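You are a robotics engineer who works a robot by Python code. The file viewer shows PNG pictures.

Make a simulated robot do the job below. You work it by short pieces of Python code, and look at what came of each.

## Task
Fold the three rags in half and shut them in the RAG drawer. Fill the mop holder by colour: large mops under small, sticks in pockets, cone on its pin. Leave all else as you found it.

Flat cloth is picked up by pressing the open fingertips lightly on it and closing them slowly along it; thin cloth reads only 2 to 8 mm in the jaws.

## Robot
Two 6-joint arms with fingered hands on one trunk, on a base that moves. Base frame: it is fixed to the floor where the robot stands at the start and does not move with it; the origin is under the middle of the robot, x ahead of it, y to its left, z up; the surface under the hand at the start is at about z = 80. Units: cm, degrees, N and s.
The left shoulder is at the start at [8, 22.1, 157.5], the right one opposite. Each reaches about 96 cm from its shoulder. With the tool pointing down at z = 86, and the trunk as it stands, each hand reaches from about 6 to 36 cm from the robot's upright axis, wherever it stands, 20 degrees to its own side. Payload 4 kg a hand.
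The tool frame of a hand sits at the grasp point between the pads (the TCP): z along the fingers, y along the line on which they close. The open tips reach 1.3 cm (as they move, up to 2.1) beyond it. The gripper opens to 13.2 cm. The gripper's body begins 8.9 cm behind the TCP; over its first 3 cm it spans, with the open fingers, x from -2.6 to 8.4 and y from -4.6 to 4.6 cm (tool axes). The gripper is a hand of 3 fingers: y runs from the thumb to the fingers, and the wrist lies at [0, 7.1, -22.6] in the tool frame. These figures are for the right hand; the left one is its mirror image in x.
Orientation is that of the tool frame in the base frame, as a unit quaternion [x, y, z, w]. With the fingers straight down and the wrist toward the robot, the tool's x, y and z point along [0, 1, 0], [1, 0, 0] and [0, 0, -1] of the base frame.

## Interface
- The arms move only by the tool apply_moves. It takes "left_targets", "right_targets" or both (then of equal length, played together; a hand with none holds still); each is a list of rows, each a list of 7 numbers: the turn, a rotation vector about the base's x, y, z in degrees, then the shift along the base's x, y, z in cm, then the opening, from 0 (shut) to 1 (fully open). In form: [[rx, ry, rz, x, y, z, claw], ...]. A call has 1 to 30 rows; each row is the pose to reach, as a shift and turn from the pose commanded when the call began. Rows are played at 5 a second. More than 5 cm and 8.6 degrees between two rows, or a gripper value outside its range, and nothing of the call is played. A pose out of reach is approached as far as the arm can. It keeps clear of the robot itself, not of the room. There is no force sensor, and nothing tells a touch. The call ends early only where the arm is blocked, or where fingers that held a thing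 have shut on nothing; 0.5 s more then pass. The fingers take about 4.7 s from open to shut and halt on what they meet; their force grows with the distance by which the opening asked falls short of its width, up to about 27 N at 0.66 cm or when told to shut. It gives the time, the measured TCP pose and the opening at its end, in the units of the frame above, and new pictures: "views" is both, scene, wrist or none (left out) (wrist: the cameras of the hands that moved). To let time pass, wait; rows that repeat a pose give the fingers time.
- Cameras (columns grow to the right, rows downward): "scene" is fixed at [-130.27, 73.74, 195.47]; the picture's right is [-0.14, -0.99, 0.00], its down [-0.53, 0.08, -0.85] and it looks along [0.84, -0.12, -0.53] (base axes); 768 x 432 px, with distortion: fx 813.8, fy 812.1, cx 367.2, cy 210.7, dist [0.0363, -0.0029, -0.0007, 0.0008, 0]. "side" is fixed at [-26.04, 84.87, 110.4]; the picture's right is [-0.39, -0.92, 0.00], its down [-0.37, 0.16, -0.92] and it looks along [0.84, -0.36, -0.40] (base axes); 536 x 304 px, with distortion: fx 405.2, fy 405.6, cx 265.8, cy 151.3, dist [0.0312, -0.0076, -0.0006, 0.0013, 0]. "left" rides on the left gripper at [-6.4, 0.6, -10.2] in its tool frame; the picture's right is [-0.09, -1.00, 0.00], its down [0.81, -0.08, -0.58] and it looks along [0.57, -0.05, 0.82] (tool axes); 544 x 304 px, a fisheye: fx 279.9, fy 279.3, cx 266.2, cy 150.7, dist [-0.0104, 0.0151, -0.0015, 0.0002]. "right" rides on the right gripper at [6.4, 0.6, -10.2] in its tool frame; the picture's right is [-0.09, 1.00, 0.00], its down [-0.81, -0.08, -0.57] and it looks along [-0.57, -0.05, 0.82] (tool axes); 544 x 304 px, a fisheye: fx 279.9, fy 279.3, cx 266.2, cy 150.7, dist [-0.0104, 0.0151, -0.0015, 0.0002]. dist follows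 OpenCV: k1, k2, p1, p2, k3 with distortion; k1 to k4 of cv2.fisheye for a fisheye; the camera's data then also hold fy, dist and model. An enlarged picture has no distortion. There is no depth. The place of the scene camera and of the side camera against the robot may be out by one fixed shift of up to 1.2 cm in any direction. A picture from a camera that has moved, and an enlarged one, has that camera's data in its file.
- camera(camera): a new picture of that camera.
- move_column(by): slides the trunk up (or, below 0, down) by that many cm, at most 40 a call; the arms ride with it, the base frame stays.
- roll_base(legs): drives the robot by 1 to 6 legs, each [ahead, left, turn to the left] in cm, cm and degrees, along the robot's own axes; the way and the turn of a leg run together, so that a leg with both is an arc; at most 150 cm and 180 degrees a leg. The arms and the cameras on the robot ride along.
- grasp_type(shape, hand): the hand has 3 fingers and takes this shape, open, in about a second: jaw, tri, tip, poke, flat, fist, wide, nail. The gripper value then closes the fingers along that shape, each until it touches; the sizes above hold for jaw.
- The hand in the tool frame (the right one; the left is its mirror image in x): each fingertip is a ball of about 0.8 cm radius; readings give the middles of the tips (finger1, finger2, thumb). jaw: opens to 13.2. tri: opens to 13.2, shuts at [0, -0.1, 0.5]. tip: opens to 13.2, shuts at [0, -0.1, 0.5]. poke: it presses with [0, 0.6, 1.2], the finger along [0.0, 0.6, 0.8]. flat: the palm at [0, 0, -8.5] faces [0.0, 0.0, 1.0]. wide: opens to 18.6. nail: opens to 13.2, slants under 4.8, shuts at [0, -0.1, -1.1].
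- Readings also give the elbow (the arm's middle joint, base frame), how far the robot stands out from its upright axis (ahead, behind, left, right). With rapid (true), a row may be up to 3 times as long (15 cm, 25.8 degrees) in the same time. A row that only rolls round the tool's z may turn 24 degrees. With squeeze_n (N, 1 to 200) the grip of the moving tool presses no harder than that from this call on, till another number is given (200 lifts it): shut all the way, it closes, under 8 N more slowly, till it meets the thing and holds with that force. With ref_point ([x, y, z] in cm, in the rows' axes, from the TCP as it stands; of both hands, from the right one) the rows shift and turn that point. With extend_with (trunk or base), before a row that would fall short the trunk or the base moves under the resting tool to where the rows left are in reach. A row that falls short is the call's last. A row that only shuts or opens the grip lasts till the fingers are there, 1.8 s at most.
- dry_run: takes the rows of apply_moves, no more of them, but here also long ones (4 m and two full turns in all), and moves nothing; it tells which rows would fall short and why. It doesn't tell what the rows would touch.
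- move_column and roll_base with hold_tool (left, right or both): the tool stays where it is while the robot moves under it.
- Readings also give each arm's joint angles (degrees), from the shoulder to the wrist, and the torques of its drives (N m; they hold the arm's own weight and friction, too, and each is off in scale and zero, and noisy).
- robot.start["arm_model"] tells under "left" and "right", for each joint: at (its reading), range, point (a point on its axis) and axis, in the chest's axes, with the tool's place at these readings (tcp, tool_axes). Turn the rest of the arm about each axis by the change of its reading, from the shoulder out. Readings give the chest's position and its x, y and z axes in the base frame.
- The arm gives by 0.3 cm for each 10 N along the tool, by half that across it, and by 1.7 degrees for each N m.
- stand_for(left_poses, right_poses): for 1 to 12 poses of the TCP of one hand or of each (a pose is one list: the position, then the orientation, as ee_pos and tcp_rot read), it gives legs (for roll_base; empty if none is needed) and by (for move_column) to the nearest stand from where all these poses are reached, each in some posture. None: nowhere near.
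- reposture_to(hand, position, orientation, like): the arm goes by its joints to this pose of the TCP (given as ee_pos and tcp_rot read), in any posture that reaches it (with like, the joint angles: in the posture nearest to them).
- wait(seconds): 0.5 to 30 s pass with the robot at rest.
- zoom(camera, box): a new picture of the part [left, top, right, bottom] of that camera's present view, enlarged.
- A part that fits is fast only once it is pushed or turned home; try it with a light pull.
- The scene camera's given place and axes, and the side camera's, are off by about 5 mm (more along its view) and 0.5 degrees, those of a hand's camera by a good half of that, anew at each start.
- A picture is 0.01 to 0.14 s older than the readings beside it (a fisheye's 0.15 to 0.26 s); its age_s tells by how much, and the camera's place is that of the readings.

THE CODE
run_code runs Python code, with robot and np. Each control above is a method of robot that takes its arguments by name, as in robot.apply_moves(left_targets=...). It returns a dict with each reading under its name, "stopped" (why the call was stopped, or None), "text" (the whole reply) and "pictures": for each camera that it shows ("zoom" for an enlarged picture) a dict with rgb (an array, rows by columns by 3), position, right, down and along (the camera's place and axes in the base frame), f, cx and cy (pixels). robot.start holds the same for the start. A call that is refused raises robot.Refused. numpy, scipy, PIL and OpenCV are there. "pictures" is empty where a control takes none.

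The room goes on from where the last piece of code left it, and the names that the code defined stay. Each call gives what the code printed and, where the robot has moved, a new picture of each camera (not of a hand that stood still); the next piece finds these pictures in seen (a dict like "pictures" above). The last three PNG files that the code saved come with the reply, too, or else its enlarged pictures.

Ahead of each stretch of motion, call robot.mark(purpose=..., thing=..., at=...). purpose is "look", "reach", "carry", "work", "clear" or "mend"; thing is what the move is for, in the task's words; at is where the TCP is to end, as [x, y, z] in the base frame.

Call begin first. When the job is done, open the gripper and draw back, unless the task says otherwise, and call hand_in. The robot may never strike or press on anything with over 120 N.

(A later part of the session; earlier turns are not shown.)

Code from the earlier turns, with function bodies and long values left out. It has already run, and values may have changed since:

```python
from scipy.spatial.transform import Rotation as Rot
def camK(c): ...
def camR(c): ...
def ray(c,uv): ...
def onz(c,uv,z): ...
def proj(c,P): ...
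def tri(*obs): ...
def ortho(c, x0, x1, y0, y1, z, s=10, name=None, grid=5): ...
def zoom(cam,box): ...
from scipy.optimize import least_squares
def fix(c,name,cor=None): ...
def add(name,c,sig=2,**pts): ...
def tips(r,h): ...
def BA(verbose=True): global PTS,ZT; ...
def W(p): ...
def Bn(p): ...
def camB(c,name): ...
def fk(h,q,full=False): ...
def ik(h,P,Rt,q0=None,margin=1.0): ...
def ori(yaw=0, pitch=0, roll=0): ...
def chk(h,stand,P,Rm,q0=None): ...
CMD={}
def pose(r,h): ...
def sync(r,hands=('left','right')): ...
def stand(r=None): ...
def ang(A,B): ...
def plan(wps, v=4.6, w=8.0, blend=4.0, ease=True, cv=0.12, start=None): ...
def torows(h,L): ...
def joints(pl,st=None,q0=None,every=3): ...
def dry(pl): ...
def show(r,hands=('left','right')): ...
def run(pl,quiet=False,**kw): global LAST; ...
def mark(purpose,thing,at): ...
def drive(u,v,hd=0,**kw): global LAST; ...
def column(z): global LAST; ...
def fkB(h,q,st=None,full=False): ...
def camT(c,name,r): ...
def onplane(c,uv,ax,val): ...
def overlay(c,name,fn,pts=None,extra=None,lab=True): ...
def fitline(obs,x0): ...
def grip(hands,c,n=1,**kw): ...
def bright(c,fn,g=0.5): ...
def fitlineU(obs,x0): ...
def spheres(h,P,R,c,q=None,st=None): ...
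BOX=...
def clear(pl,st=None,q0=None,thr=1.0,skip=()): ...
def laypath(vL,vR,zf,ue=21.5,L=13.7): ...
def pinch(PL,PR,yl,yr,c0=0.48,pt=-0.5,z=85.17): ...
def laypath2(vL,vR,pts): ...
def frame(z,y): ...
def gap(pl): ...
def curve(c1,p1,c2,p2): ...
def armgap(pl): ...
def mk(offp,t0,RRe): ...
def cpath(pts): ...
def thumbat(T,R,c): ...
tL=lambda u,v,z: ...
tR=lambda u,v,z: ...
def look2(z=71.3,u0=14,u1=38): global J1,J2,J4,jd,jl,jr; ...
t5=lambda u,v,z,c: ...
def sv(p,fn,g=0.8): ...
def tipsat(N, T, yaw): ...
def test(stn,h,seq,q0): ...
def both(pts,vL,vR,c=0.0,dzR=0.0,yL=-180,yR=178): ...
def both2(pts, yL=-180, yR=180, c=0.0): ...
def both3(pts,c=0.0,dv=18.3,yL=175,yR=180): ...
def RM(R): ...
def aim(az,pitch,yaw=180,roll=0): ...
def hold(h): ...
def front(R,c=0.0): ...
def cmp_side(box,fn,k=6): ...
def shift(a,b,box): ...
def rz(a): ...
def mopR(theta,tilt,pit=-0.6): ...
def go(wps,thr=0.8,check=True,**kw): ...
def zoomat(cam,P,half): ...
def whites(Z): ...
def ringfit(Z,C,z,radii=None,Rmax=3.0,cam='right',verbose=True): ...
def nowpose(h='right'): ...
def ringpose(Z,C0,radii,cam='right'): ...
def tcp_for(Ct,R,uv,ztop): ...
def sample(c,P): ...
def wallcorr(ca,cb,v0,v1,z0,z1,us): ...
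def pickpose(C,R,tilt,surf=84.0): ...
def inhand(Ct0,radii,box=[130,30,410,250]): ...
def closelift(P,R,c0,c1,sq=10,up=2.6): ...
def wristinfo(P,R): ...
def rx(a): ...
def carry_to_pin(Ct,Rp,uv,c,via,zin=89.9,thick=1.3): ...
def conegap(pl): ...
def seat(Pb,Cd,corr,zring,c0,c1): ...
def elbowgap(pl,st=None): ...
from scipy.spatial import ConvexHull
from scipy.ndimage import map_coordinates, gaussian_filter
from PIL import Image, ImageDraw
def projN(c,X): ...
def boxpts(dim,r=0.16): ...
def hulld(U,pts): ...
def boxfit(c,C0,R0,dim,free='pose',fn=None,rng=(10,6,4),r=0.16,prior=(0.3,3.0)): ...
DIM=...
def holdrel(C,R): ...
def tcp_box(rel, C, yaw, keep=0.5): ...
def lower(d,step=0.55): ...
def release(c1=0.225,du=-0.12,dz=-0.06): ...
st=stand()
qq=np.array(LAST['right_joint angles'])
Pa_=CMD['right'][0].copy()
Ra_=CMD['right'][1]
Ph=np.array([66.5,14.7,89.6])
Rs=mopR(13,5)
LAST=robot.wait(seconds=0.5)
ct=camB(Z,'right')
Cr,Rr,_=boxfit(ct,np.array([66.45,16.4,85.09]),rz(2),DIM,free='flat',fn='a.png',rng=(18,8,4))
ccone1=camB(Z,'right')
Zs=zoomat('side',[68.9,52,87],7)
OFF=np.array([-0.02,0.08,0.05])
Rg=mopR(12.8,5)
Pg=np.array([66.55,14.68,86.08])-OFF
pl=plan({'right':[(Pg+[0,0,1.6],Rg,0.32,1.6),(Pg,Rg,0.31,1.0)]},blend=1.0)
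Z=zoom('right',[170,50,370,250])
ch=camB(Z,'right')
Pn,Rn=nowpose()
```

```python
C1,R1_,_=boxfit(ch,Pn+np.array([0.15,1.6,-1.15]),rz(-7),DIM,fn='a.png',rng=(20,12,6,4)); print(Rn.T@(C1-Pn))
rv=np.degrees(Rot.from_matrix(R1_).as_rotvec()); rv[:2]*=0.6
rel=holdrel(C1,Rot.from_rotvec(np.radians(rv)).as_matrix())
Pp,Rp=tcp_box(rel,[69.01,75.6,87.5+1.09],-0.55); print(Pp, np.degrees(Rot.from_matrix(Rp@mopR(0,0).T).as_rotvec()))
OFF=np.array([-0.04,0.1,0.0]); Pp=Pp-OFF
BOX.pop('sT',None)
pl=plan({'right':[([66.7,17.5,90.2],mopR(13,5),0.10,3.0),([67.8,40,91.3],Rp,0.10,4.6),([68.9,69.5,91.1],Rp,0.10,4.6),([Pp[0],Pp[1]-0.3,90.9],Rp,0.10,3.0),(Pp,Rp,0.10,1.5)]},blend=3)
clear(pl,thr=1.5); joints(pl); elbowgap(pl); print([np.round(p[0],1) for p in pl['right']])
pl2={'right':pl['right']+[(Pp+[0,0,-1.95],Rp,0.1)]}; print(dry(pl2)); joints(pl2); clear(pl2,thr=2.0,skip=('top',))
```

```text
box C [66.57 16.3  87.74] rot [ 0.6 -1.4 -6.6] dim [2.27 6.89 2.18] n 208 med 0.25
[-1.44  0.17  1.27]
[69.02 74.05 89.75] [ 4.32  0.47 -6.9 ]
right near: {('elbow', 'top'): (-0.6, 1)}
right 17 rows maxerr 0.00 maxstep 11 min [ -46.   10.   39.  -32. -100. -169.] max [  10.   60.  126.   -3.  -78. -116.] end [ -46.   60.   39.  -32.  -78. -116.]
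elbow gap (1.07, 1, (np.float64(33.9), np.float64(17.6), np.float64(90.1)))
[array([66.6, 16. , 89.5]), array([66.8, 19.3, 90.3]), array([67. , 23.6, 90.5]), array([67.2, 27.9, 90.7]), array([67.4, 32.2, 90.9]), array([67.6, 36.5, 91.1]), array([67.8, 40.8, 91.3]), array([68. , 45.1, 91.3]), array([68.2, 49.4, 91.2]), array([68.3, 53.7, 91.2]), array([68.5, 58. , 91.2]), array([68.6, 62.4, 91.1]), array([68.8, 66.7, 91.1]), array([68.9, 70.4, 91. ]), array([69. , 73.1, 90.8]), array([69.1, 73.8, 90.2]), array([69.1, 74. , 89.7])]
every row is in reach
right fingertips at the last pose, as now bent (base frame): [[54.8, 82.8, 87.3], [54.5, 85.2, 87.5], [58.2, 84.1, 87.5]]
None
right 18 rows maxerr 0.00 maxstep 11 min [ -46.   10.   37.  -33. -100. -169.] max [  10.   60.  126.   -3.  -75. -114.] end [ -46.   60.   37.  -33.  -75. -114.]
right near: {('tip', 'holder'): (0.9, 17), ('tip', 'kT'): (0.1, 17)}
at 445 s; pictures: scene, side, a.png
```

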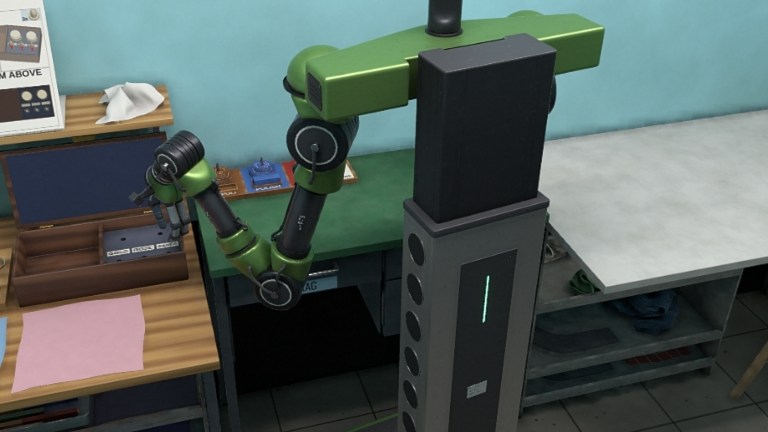

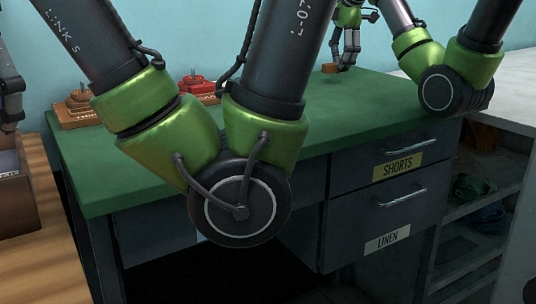

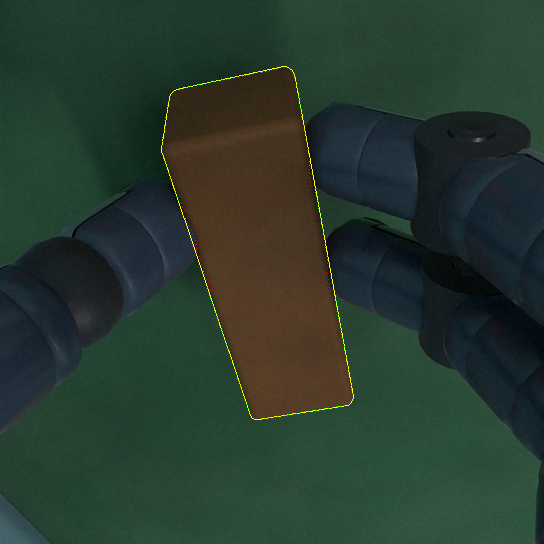

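```python
r=run(pl); LAST=robot.wait(seconds=0.5)
Z=zoom('right',[170,10,370,210]); sv(Z,'a.png',0.8); ch=camB(Z,'right')
Pn,Rn=nowpose(); print(Pn-CMD['right'][0])
Z=zoom('right',[170,30,370,230]); ch2=camB(Z,'right')
C2,R2,_=boxfit(ch2,Pn+Rn@rel[0],Rn@rel[1],DIM,fn='b.png',rng=(6,4,3)); print(Rn.T@(C2-Pn))
ortho(ch,66,72,70.5,80.5,86.17,80,'c.png',1)
```

```text
right P [69.09 74.2  89.77] dP [0.03 0.24 0.02] dang 0.3 w 2.21 q [-46.4, 59.3, 0.0, 41.1, -32.2, -78.1, -116.3] tq [-0.16, 26.02, -0.15, 8.03, -0.36, 0.33, 0.0]
t 448.7 stand [ 11.63  37.59 126.03   8.3 ] stopped None
[-0.01  0.22 -0.01]
box C [69.04 75.7  88.52] rot [-1.1  1.1 -0.1] dim [2.27 6.89 2.18] n 195 med 0.32
[-1.42  0.16  1.34]
at 449 s; pictures: scene, right, side, a.png, b.png, c.png
```

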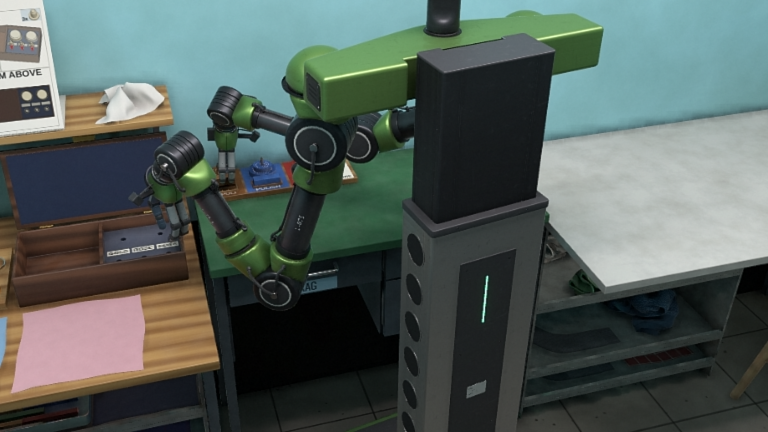

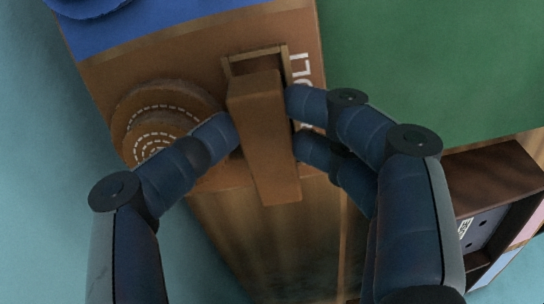

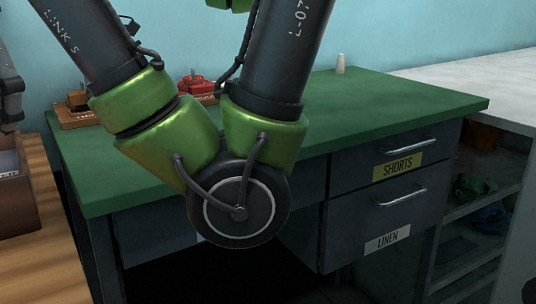

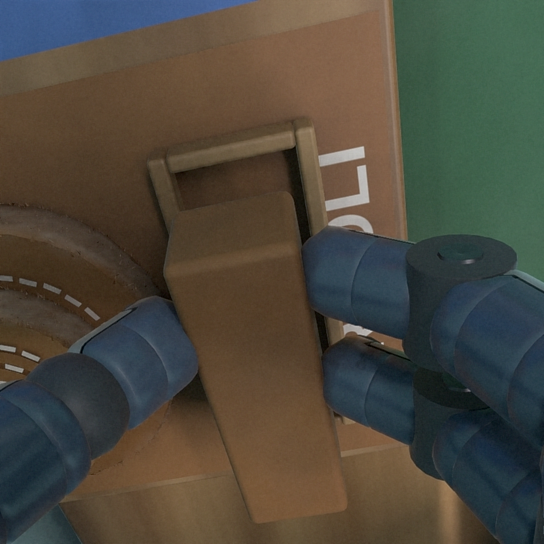

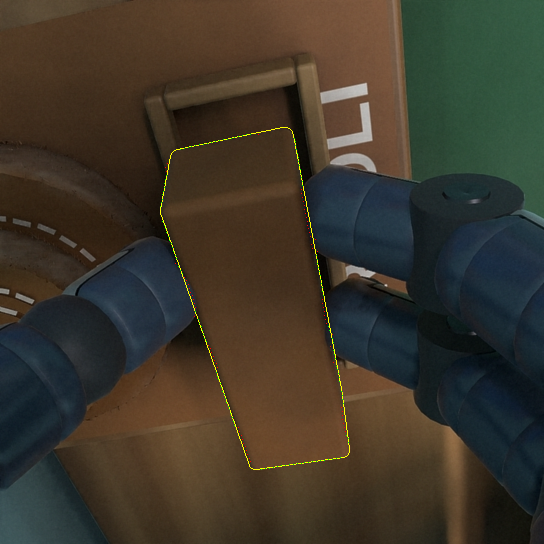

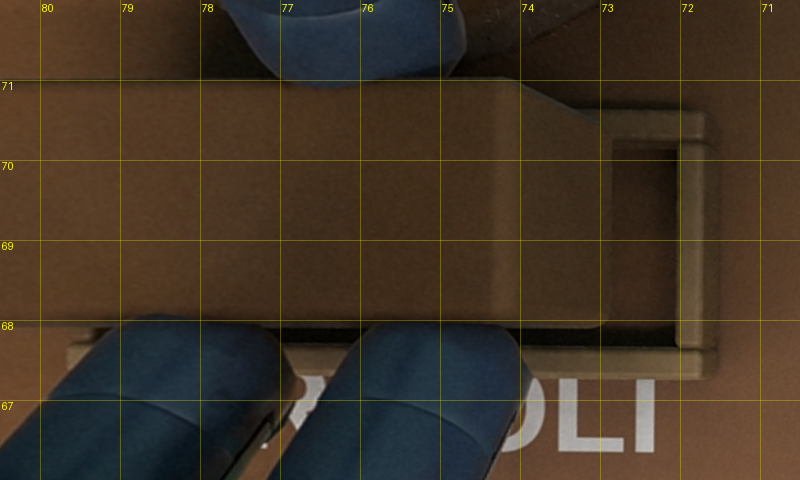

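```python
r=lower([-0.05,0.0,-1.76])
Z=zoom('right',[170,30,370,230]); sv(Z,'a.png',0.7); ch=camB(Z,'right')
Pn,Rn=nowpose(); print([np.round(Bn(t),2) for t in tips(LAST,'right')],LAST['right_fingertips'])
C3,R3,_=boxfit(ch,Pn+Rn@np.array([-1.42,0.16,1.34]),R2,DIM,rng=(5,4,3)); print(Rn.T@(C3-Pn))
Zs=zoomat('side',[69,75.6,87],7); sv(Zs,'b.png',0.8)
Zs=zoomat('scene',[69,75.6,87],7); sv(Zs,'c.png',0.8)
```

```text
right P [69.01 74.01 88.  ] dP [-0.    0.05  0.01] dang 0.3 w 2.21 q [-46.4, 58.4, 0.0, 40.0, -32.4, -76.3, -115.2] tq [-0.45, 25.88, -0.09, 7.94, -0.41, 0.13, -0.06]
t 451.4 stand [ 11.63  37.59 126.03   8.3 ] stopped None
[array([67.26, 73.02, 87.53]), array([67.3 , 75.4 , 87.62]), array([70.76, 73.85, 87.66])] [[1.22, 1.62, 0.41], [-1.15, 1.85, 0.51], [-0.02, -1.76, 0.3]]
box C [69.   75.55 86.8 ] rot [-2.1  0.2 -0.2] dim [2.27 6.89 2.18] n 202 med 0.32
[-1.43  0.17  1.32]
at 451 s; pictures: scene, right, side, a.png, b.png, c.png
```

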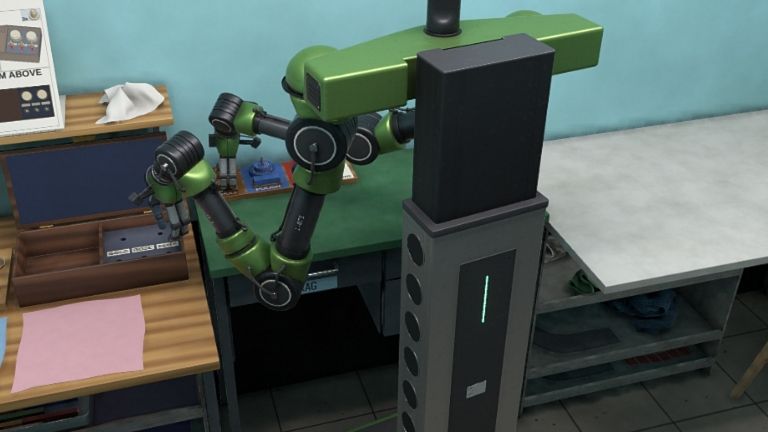

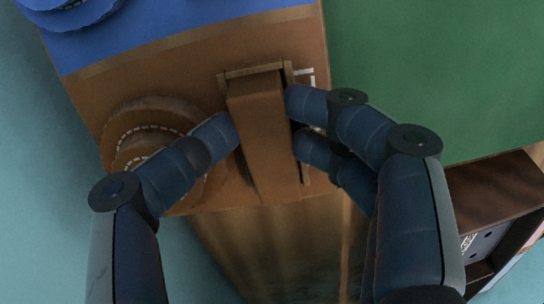

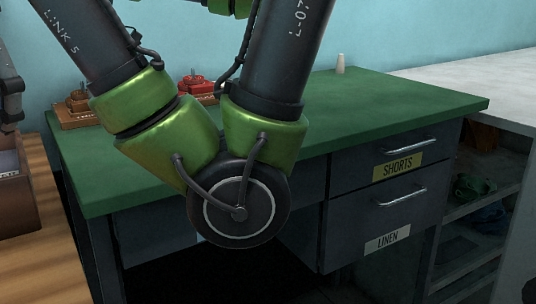

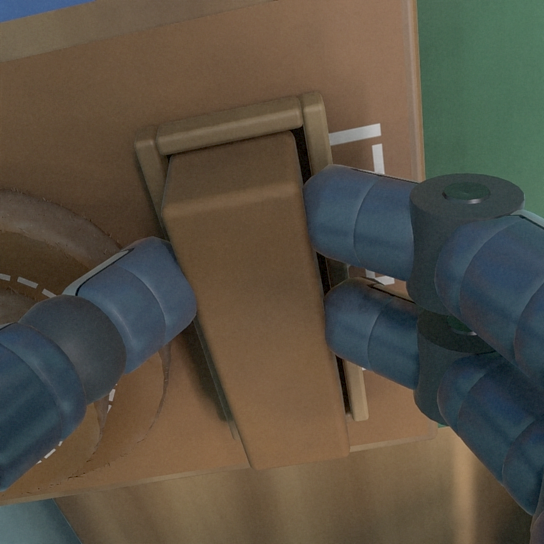

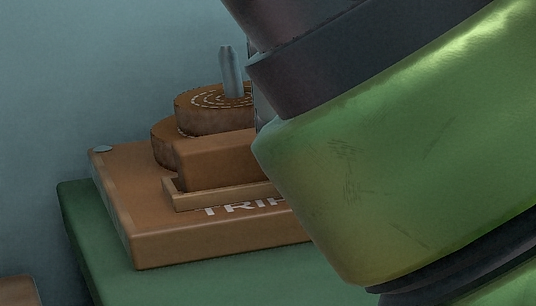

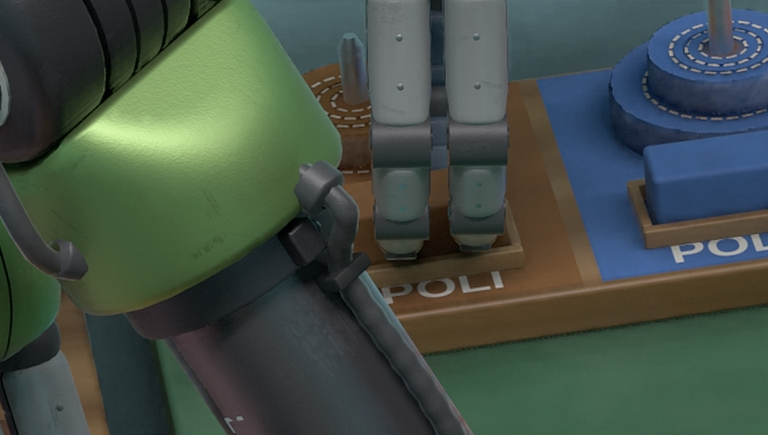

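```python
mark('clear','brown stick',CMD['right'][0]+[0,0,3])
Pa_=CMD['right'][0].copy(); Ra_=CMD['right'][1]
rows=[(Pa_+[0,0.05,-0.08],Ra_,0.15),(Pa_+[-0.05,0.05,-0.08],Ra_,0.195),(Pa_+[-0.1,0.05,-0.08],Ra_,0.24),(Pa_+[-0.1,0.05,-0.08],Ra_,0.24)]
r=run({'right':rows})
Z=zoom('right',[170,30,370,230]); sv(Z,'a.png',0.7); ch=camB(Z,'right')
print([np.round(Bn(t),2) for t in tips(LAST,'right')])
Zs=zoomat('side',[69,75.6,87],7); sv(Zs,'b.png',0.8)
print('cone top',onz(ccone1,(252.3,303.5),89.15))
```

```text
right P [68.9  74.05 87.99] dP [-0.02  0.04  0.08] dang 0.3 w 3.13 q [-46.5, 58.3, 0.0, 40.1, -32.4, -76.4, -115.1] tq [0.1, 25.5, -0.14, 7.16, -0.38, 0.32, 0.01]
t 453.0 stand [ 11.63  37.59 126.03   8.3 ] stopped None
[array([66.83, 73.13, 87.54]), array([66.74, 75.48, 87.7 ]), array([71.17, 73.78, 87.63])]
cone top [74.25  7.41 89.15]
at 453 s; pictures: scene, right, side, a.png, b.png
```

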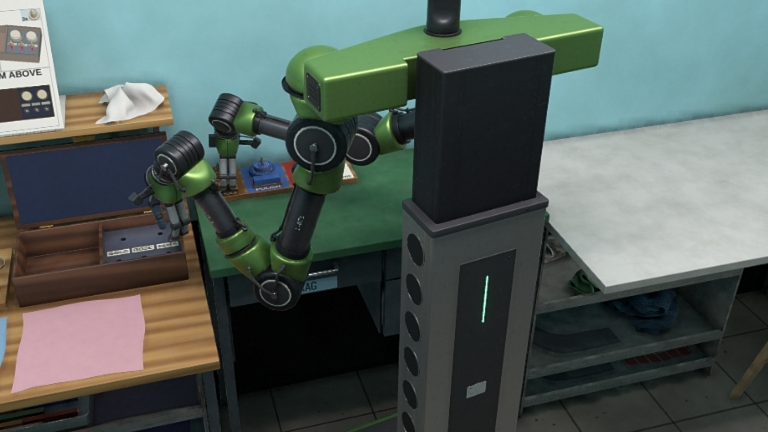

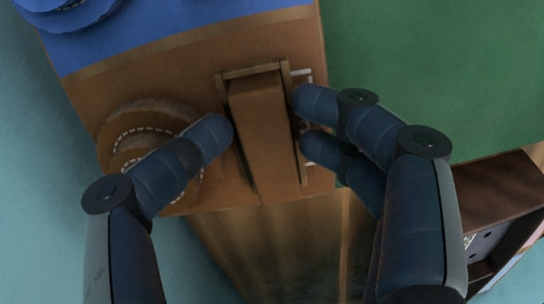

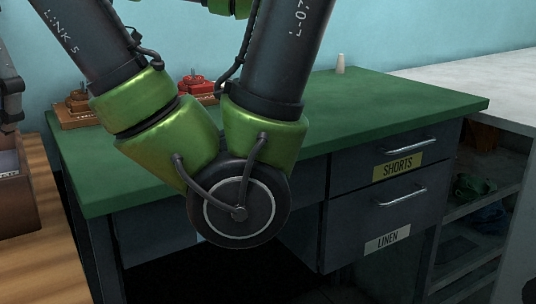

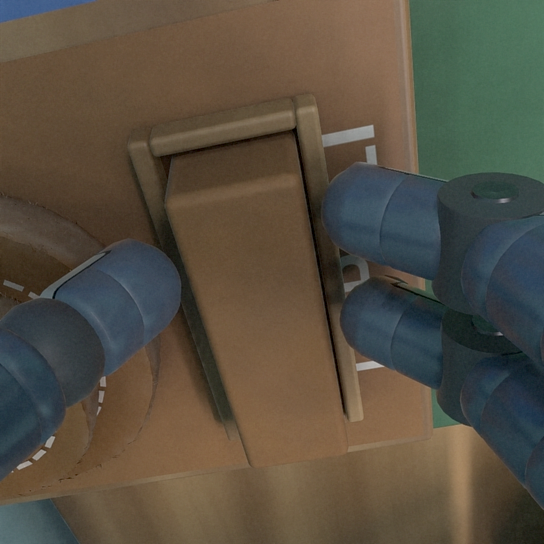

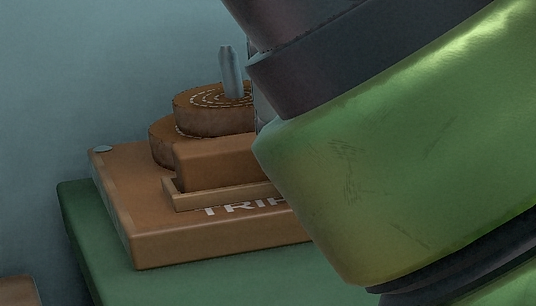

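```python
BOX['sT']=([67.85,72.1,85.5],[70.15,79.1,87.76]); CONE=np.array([74.27,7.42])
Pa_=CMD['right'][0].copy(); Ra_=CMD['right'][1]
Rs=mopR(40,0,-1.5)
Pc=np.r_[CONE,0]-Rs@np.array([0,0.2,0]); Pc[2]=91.7
pl=plan({'right':[(Pa_+[0,0,2.9],Ra_,0.24,1.5),([68.6,62,91.3],mopR(9,3),0.26,4.6),([69.3,40,91.6],mopR(20,1),0.3,4.6),([73.3,14,92.0],mopR(38,0),0.33,4.6),(Pc,Rs,0.33,3.5)]},blend=1.5)
clear(pl,thr=1.3); joints(pl); elbowgap(pl); conegap(pl); print([np.round(p[0],1) for p in pl['right']])
pl2={'right':pl['right']+[(Pc+[0,0,-z],Rs,0.33) for z in (2,4,5.9)]}; print(dry(pl2)); joints(pl2); clear(pl2,thr=1.3,skip=('top',)); elbowgap(pl2); conegap(pl2)
```

```text
right near: {('tip', 'sT'): (0.5, 0), ('k2', 'wall'): (0.6, 18), ('box', 'wall'): (0.9, 18)}
right 19 rows maxerr 0.00 maxstep 14 min [ -47.   22.   38.  -33. -104. -156.] max [  15.   60.  113.  -20.  -76. -115.] end [  15.   25.  108.  -20.  -99. -156.]
elbow gap (3.4, 13, (np.float64(40.0), np.float64(20.6), np.float64(92.8)))
cone gap (np.float64(1.95), 'tip', 16)
[array([68.9, 74. , 88.7]), array([68.9, 73.9, 90.1]), array([68.8, 71.5, 90.9]), array([68.7, 67.1, 91.1]), array([68.6, 62.6, 91.3]), array([68.7, 58.2, 91.4]), array([68.9, 53.7, 91.4]), array([69. , 49.2, 91.5]), array([69.1, 44.8, 91.5]), array([69.3, 40.3, 91.6]), array([69.9, 35.9, 91.7]), array([70.6, 31.5, 91.7]), array([71.3, 27.1, 91.8]), array([72. , 22.7, 91.9]), array([72.6, 18.3, 91.9]), array([73.3, 14. , 92. ]), array([73.9, 10.6, 91.8]), array([74.3,  8.3, 91.7]), array([74.4,  7.3, 91.7])]
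every row is in reach
right fingertips at the last pose, as now bent (base frame): [[69.9, 19.0, 85.5], [70.9, 21.2, 85.4], [74.3, 17.9, 85.5]]
None
right 22 rows maxerr 0.00 maxstep 14 min [ -47.   20.   38.  -33. -104. -156.] max [  15.   60.  113.  -20.  -76. -115.] end [  15.   20.  104.  -20.  -91. -153.]
right near: {('tip', 'sT'): (0.5, 0), ('k2', 'wall'): (0.6, 21), ('box', 'wall'): (0.9, 18)}
elbow gap (2.91, 21, (np.float64(39.4), np.float64(15.0), np.float64(92.3)))
cone gap (np.float64(0.98), 'tip', 21)
at 453 s; pictures: scene, side
```

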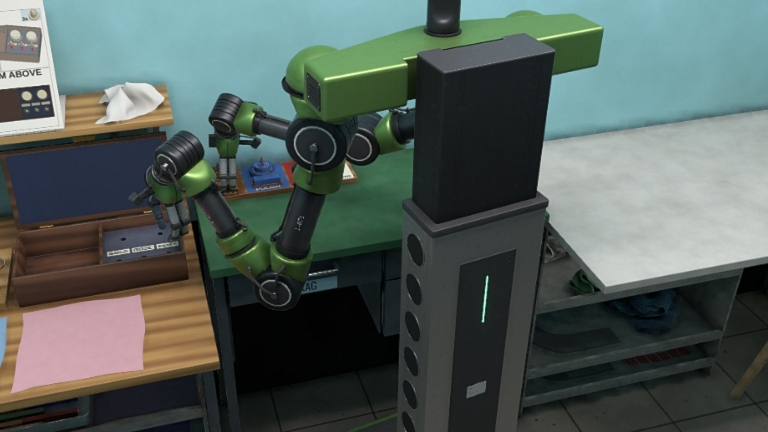

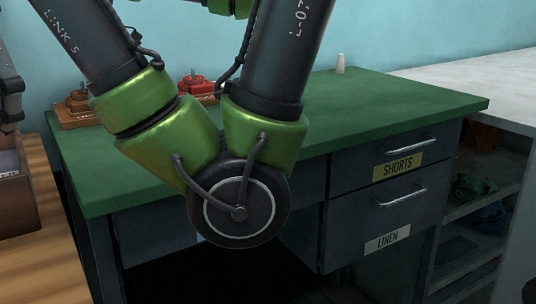

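```python
Rs=mopR(45,1.5)
Pc=np.r_[CONE,0]-Rs@np.array([0,0.2,0]); Pc[2]=91.5
pl=plan({'right':[(Pa_+[0,0,2.9],Ra_,0.24,1.5),([68.6,62,91.3],mopR(9,3),0.26,4.6),([69.3,40,91.6],mopR(22,2),0.29,4.6),([73.3,14,91.9],mopR(43,1.5),0.31,4.6),(Pc,Rs,0.31,3.5)]},blend=1.5)
clear(pl,thr=1.3); joints(pl); elbowgap(pl); conegap(pl)
mark('reach','cone',[Pc[0],Pc[1],85.8])
r=run(pl); LAST=robot.wait(seconds=0.5)
Pn,Rn=nowpose(); print('dP',Pn-CMD['right'][0])
Z=zoomat('right',[74.27,7.42,87.0],3.6); sv(Z,'a.png',0.8); ccone2=camB(Z,'right'); print(proj(ccone2,[74.27,7.42,89.15]),proj(ccone2,[74.27,7.42,84]))
Zs=zoomat('scene',[71,67,87],16); sv(Zs,'b.png',0.8)
```

```text
right near: {('tip', 'sT'): (0.5, 0), ('k2', 'wall'): (1.1, 18), ('box', 'wall'): (1.0, 18)}
right 19 rows maxerr 0.00 maxstep 14 min [ -47.   22.   38.  -33. -104. -151.] max [  15.   60.  113.  -23.  -76. -115.] end [  15.   25.  108.  -23.  -99. -151.]
elbow gap (3.36, 13, (np.float64(40.0), np.float64(20.6), np.float64(92.7)))
cone gap (np.float64(1.68), 'tip', 16)
right P [74.41  7.35 91.53] dP [-0.    0.08  0.03] dang 0.2 w 4.14 q [14.8, 24.6, 0.0, 108.9, -22.7, -99.3, -151.7] tq [-0.7, 16.78, 0.0, 5.97, -0.27, 0.41, 0.04]
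t 458.0 stand [ 11.63  37.59 126.03   8.3 ] stopped None
dP [0.01 0.09 0.03]
[275.98 365.17] [273.22 220.1 ]
at 458 s; pictures: scene, right, side, a.png, b.png
```

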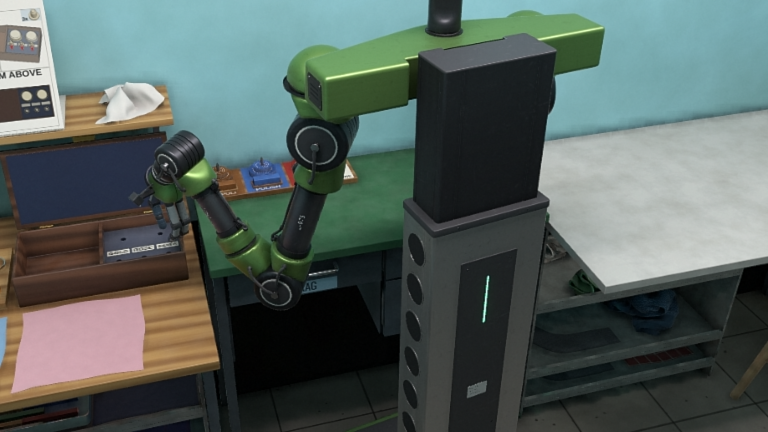

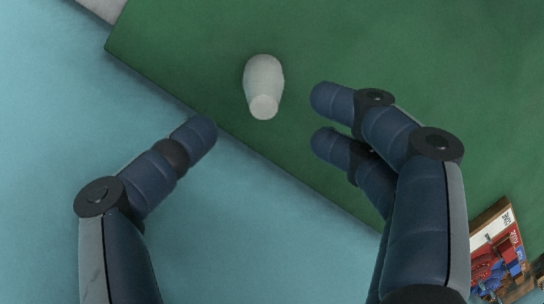

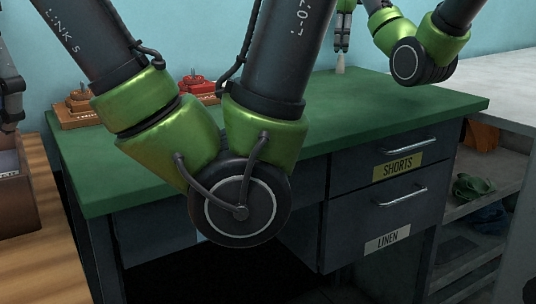

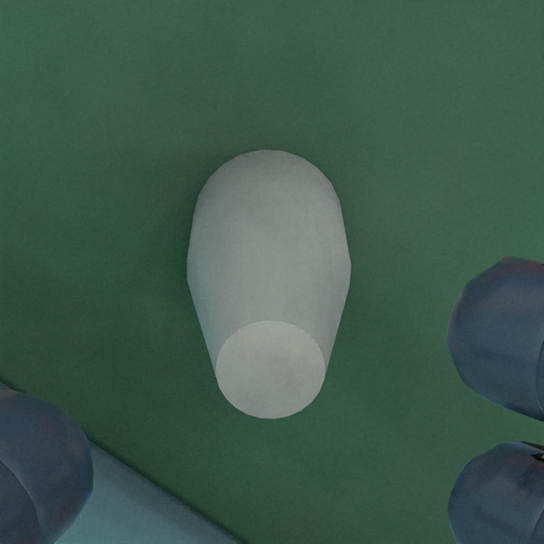

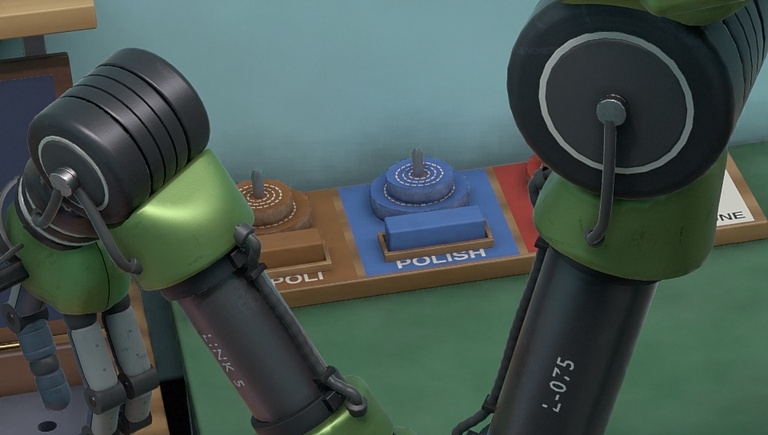

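```python
_a=np.linspace(0,2*np.pi,48,endpoint=False)
def conepts(sh):
    r0,z1,r1,H,r2=sh
    return np.vstack([np.c_[r*np.cos(_a),r*np.sin(_a),np.full(48,z)] for z,r in((0,r0),(z1,r1),(H,r2))])
def hullfit(c,gen,x0,w,rng=(10,6,4),fn=None,mask=None):
    img=gaussian_filter(c['rgb'].astype(float),(1,1,0)); Hh,Ww=img.shape[:2]; x=np.array(x0,float)
    for g in rng:
        u=projN(c,gen(x)); V=u[ConvexHull(u).vertices]; E=[]
        for a,b in zip(V,np.roll(V,-1,0)):
            L=np.linalg.norm(b-a)
            if L<1: continue
            t=(b-a)/L; n=np.array([t[1],-t[0]])
            for s in np.arange(min(2,L/2),L,4):
                p=a+t*s
                if not(g+2<p[0]<Ww-g-2 and g+2<p[1]<Hh-g-2) or (mask and not mask(p)): continue
                ss=np.arange(-g,g+.01,.25); Q=p+ss[:,None]*n
                pr=np.stack([map_coordinates(img[...,k],[Q[:,1],Q[:,0]],order=1) for k in range(3)],1)
                gr=np.convolve(np.linalg.norm(np.gradient(pr,axis=0),axis=1),np.ones(5)/5,'same'); k=gr.argmax()
                if gr[k]>0.8 and 1<k<len(ss)-2: E.append(Q[k])
        E=np.array(E)
        x=least_squares(lambda x:np.r_[hulld(projN(c,gen(x)),E),(x-np.array(x0))*np.array(w)],x,loss='cauchy',f_scale=0.6).x
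    u=projN(c,gen(x)); res=hulld(u,E); print('fit',np.round(x,3),'n',len(E),'med',round(np.median(abs(res)),2))
    if fn:
        im=Image.fromarray(c['rgb']).copy(); dr=ImageDraw.Draw(im); V=u[ConvexHull(u).vertices]
        dr.line([tuple(p) for p in V]+[tuple(V[0])],fill=(255,255,0)); im.save(fn)
    return x
g1=lambda x:conepts(x[2:7])+[x[0],x[1],84.0]
x2=hullfit(ccone2,g1,[74.33,7.4,1.2,2.0,1.2,5.15,0.7],[0.1]*7,fn='a.png')
x1=hullfit(ccone1,g1,x2,[0.1]*7,fn='b.png')
```

```text
fit [74.39  7.42  1.24  1.99  1.23  5.12  0.69] n 185 med 0.26
fit [74.27  7.43  1.24  1.97  1.24  5.14  0.7 ] n 159 med 0.03
at 458 s; pictures: a.png, b.png
```

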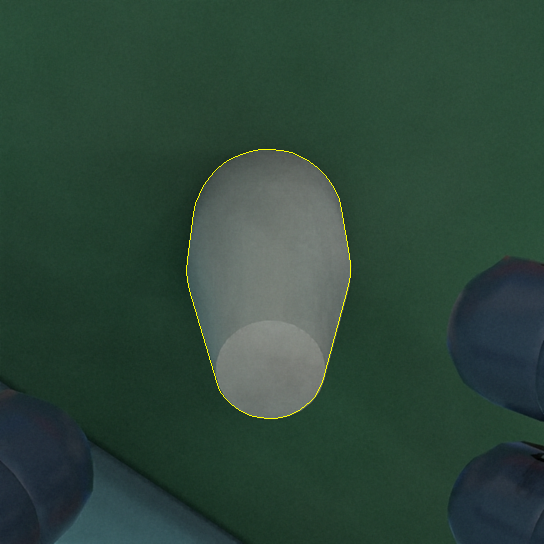

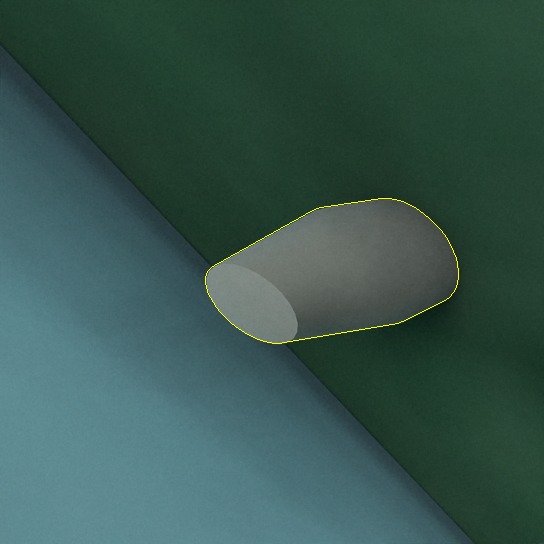

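```python
SH=np.array([1.235,1.98,1.235,5.13,0.695]); CONE=np.array([74.38,7.42])
OFF=np.array([0.0,0.08,0.04]); Rg=Rs
Pg=np.array([74.38,7.42,85.35])-Rg@np.array([0,0.24,0.47]); print(Pg); Pg=Pg-OFF
pl=plan({'right':[(Pg+[0,0,2.0],Rg,0.29,1.7),(Pg,Rg,0.27,1.1)]},blend=1.0); joints(pl); elbowgap(pl); conegap(pl); clear(pl,thr=1.2,skip=('top',))
r=run(pl); print([np.round(Bn(t),2) for t in tips(LAST,'right')])
mark('carry','cone',[70.3,43.1,87.45])
r=closelift(Pg,Rg,0.27,0.08,sq=8,up=2.8)
print([np.round(Bn(t),2) for t in tips(LAST,'right')], LAST['right_fingertips'])
Z=zoom('right',[190,60,350,220]); sv(Z,'b.png',0.8); ch=camB(Z,'right'); Pn,Rn=nowpose()
g2=lambda x:conepts(SH)@Rot.from_rotvec(np.radians([x[3],x[4],0])).as_matrix().T+x[:3]
B0=Pn+Rn@np.array([0,0.24,0.47])-[0,0,1.42]
xh=hullfit(ch,g2,np.r_[B0,0,0],[1,1,1,0.1,0.1],rng=(14,8,4),fn='a.png'); print(Rn.T@(xh[:3]-Pn))
Zs=zoomat('side',Pn,6); sv(Zs,'c.png',0.8)
```

```text
[74.54  7.24 85.82]
right 6 rows maxerr 0.00 maxstep 2 min [  15.   20.  104.  -23.  -98. -151.] max [  15.   24.  108.  -22.  -91. -148.] end [  15.   20.  104.  -22.  -91. -148.]
elbow gap (2.81, 5, (np.float64(39.2), np.float64(15.1), np.float64(92.2)))
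cone gap (np.float64(0.5), 'tip', 5)
right near: {('k2', 'wall'): (1.1, 3), ('box', 'wall'): (0.9, 2)}
right P [74.52  7.27 85.78] dP [-0.03  0.11  0.  ] dang 0.2 w 3.63 q [14.9, 20.0, 0.0, 104.9, -22.3, -91.3, -148.5] tq [-0.63, 15.47, -0.16, 7.1, -0.28, 0.47, 0.04]
t 460.2 stand [ 11.63  37.59 126.03   8.3 ] stopped None
[array([71.84,  8.25, 85.26]), array([73.55,  9.95, 85.37]), array([76.41,  5.36, 85.35])]
right P [74.3   7.23 88.62] dP [-0.1   0.07  0.04] dang 0.2 w 2.05 q [15.0, 21.9, 0.0, 107.4, -22.4, -95.3, -150.2] tq [0.01, 16.75, -0.07, 6.8, -0.21, 0.34, -0.04]
t 463.7 stand [ 11.63  37.59 126.03   8.3 ] stopped None
[array([72.29,  7.58, 88.11]), array([74.01,  9.19, 88.17]), array([75.41,  6.08, 88.28])] [[1.18, 1.67, 0.5], [-1.18, 1.58, 0.49], [0.04, -1.6, 0.32]]
fit [74.12  7.4  86.81 -0.75 -2.19] n 215 med 0.23
[0.04 0.23 1.81]
at 464 s; pictures: scene, right, side, b.png, a.png, c.png
```

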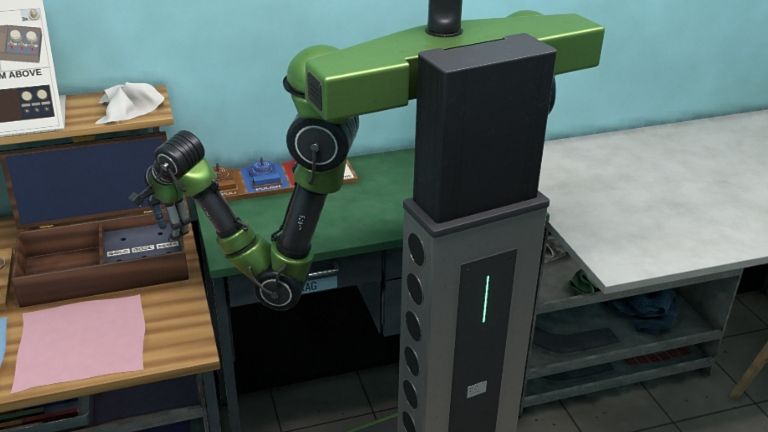

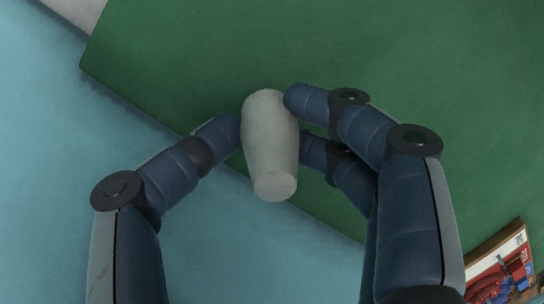

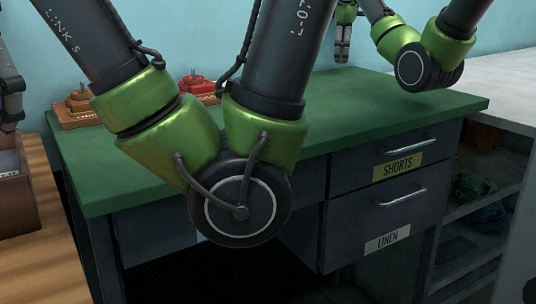

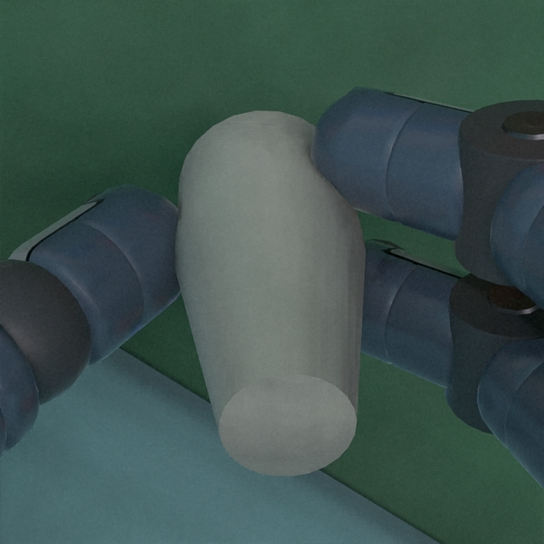

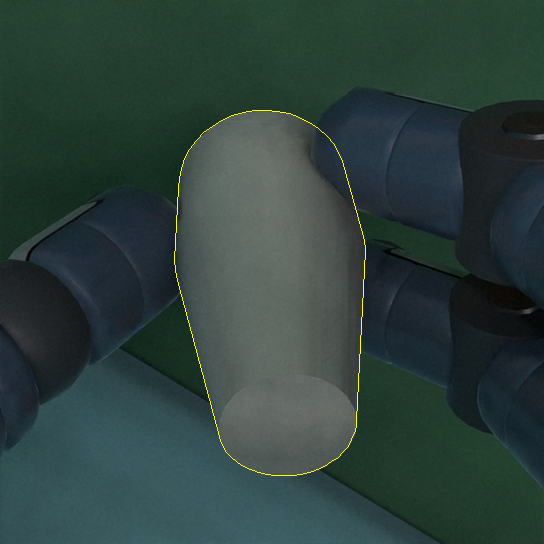

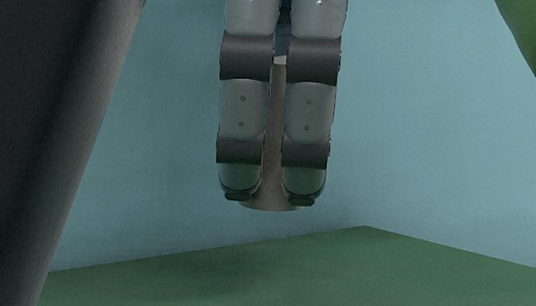

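```python
Bt=Rn.T@(xh[:3]-Pn); ax=Rot.from_rotvec(np.radians([xh[3],xh[4],0])).as_matrix()
Rp=ax.T@Rn; axt=Rn.T@ax[:,2]
PC=np.array([70.25,43.2])
OFF=np.array([-0.05,0.1,0.0])
Pp=np.r_[PC,89.9]-Rp@Bt-OFF
pl=plan({'right':[([73.9,10.5,90.2],Rg,0.08,3.0),([70.9,37.5,91.9],Rp,0.08,4.6),(Pp,Rp,0.08,3.0)]},blend=4)
clear(pl,thr=1.3); joints(pl); elbowgap(pl); print([np.round(p[0],1) for p in pl['right']])
pl2={'right':pl['right']+[(Pp+[0,0,-z],Rp,0.25) for z in (2,4.3)]}; joints(pl2); clear(pl2,thr=1.3,skip=('top',))
r=run(pl); LAST=robot.wait(seconds=0.5)
Z=zoom('right',[190,45,350,215]); ch=camB(Z,'right'); Pn,Rn=nowpose(); print('dP',Pn-CMD['right'][0])
xh=hullfit(ch,g2,np.r_[Pn+Rn@Bt,0,0],[1,1,1,0.1,0.1],rng=(8,5,4),fn='a.png'); print(Rn.T@(xh[:3]-Pn))
Z=zoomat('right',[70.25,43.2,86.2],1.6); sv(Z,'b.png',1.0); cp=camB(Z,'right'); print(proj(cp,[70.25,43.2,87.1]),proj(cp,[70.25,43.2,85.6]))
```

```text
right near: {('box', 'wall'): (1.3, 0)}
right 11 rows maxerr 0.00 maxstep 5 min [ -26.   22.   95.  -40. -113. -149.] max [  13.   33.  110.  -23.  -97. -122.] end [ -26.   33.   95.  -40. -113. -122.]
elbow gap (3.43, 0, (np.float64(40.4), np.float64(15.4), np.float64(92.8)))
[array([74.2,  8.5, 89.2]), array([73.8, 11.6, 90.2]), array([73.3, 15.8, 90.5]), array([72.8, 20.1, 90.8]), array([72.4, 24.3, 91.1]), array([71.9, 28.6, 91.3]), array([71.4, 32.9, 91.6]), array([71. , 36.9, 91.8]), array([70.7, 40.1, 91.8]), array([70.6, 42.1, 91.7]), array([70.5, 42.9, 91.7])]
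right 13 rows maxerr 0.00 maxstep 5 min [ -26.   22.   92.  -40. -113. -149.] max [  13.   33.  110.  -23.  -97. -118.] end [ -26.   30.   92.  -39. -109. -118.]
right near: {('box', 'wall'): (1.3, 0), ('tip', 'holder'): (0.5, 12)}
right P [70.52 42.97 91.73] dP [-0.02  0.06  0.03] dang 0.1 w 2.05 q [-26.4, 32.7, 0.0, 95.6, -40.7, -113.8, -121.9] tq [0.2, 18.83, -0.15, 6.77, -0.26, 0.21, -0.04]
t 467.0 stand [ 11.63  37.59 126.03   8.3 ] stopped None
dP [-0.01  0.05  0.03]
fit [70.29 43.15 89.93 -0.07  0.02] n 192 med 0.24
[0.05 0.22 1.81]
[282.26 328.24] [274.1  255.94]
at 467 s; pictures: scene, right, side, a.png, b.png
```

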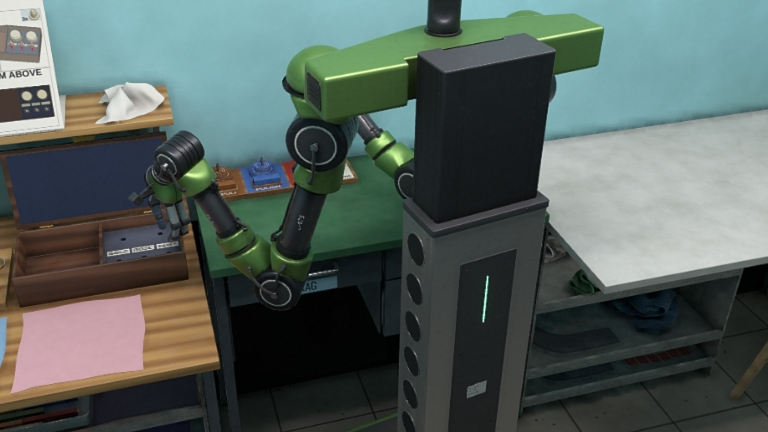

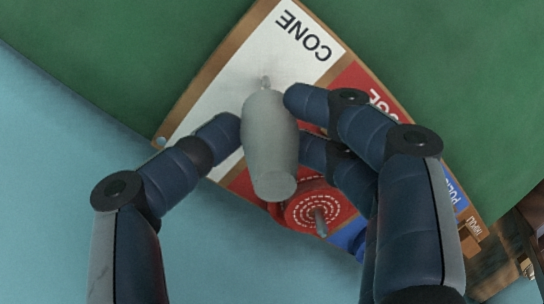

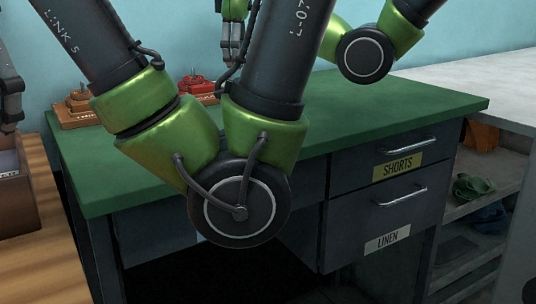

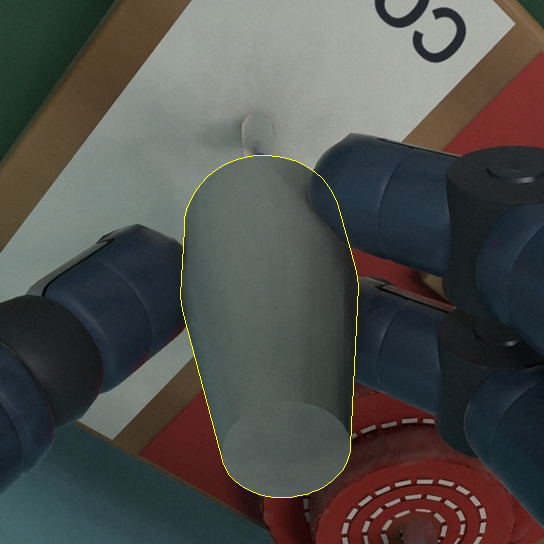

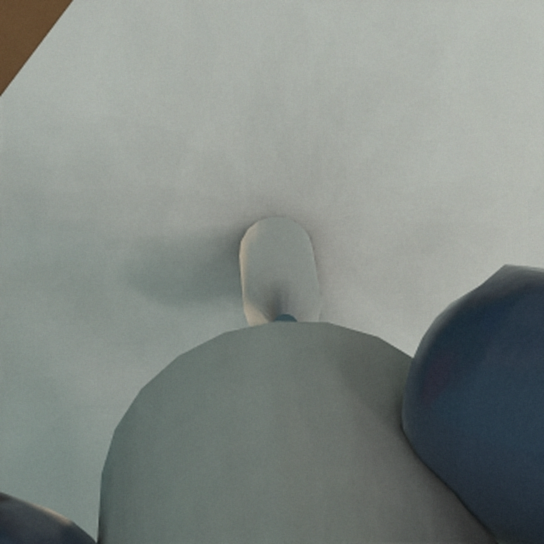

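```python
pt=(onz(cp,(285,326),87.1)+onz(cp,(276,251.5),85.6))/2; print(pt)
d=pt[:2]-xh[:2]; print(d)
Pa_=CMD['right'][0].copy(); Ra_=CMD['right'][1]; dd=np.r_[d+[0.01,0.0],0]
rows=[(Pa_+dd+[0,0,z-xh[2]],Ra_,0.08) for z in (89.1,88.2,87.6,87.2,86.85,86.5,86.3,86.3)]
r=run({'right':rows})
Z=zoom('right',[190,45,350,215]); ch=camB(Z,'right'); Pn,Rn=nowpose()
xh2=hullfit(ch,g2,np.r_[Pn+Rn@Bt,0,0],[1,1,1,0.1,0.1],rng=(8,5,4),fn='a.png'); print(Rn.T@(xh2[:3]-Pn),LAST['right_fingertips'])
```

```text
[70.22 43.2  86.35]
[-0.07  0.05]
right P [70.46 43.01 88.08] dP [-0.02  0.05  0.01] dang 0.2 w 1.84 q [-26.5, 29.9, 0.0, 93.5, -39.4, -110.1, -118.5] tq [0.23, 18.68, -0.07, 6.44, -0.29, 0.27, 0.04]
t 469.3 stand [ 11.63  37.59 126.03   8.3 ] stopped None
fit [70.22 43.21 86.23  1.7   1.82] n 186 med 0.24
[0.03 0.22 1.87] [[1.18, 1.67, 0.5], [-1.29, 1.58, 0.41], [-0.01, -1.68, 0.44]]
at 469 s; pictures: scene, right, side, a.png
```

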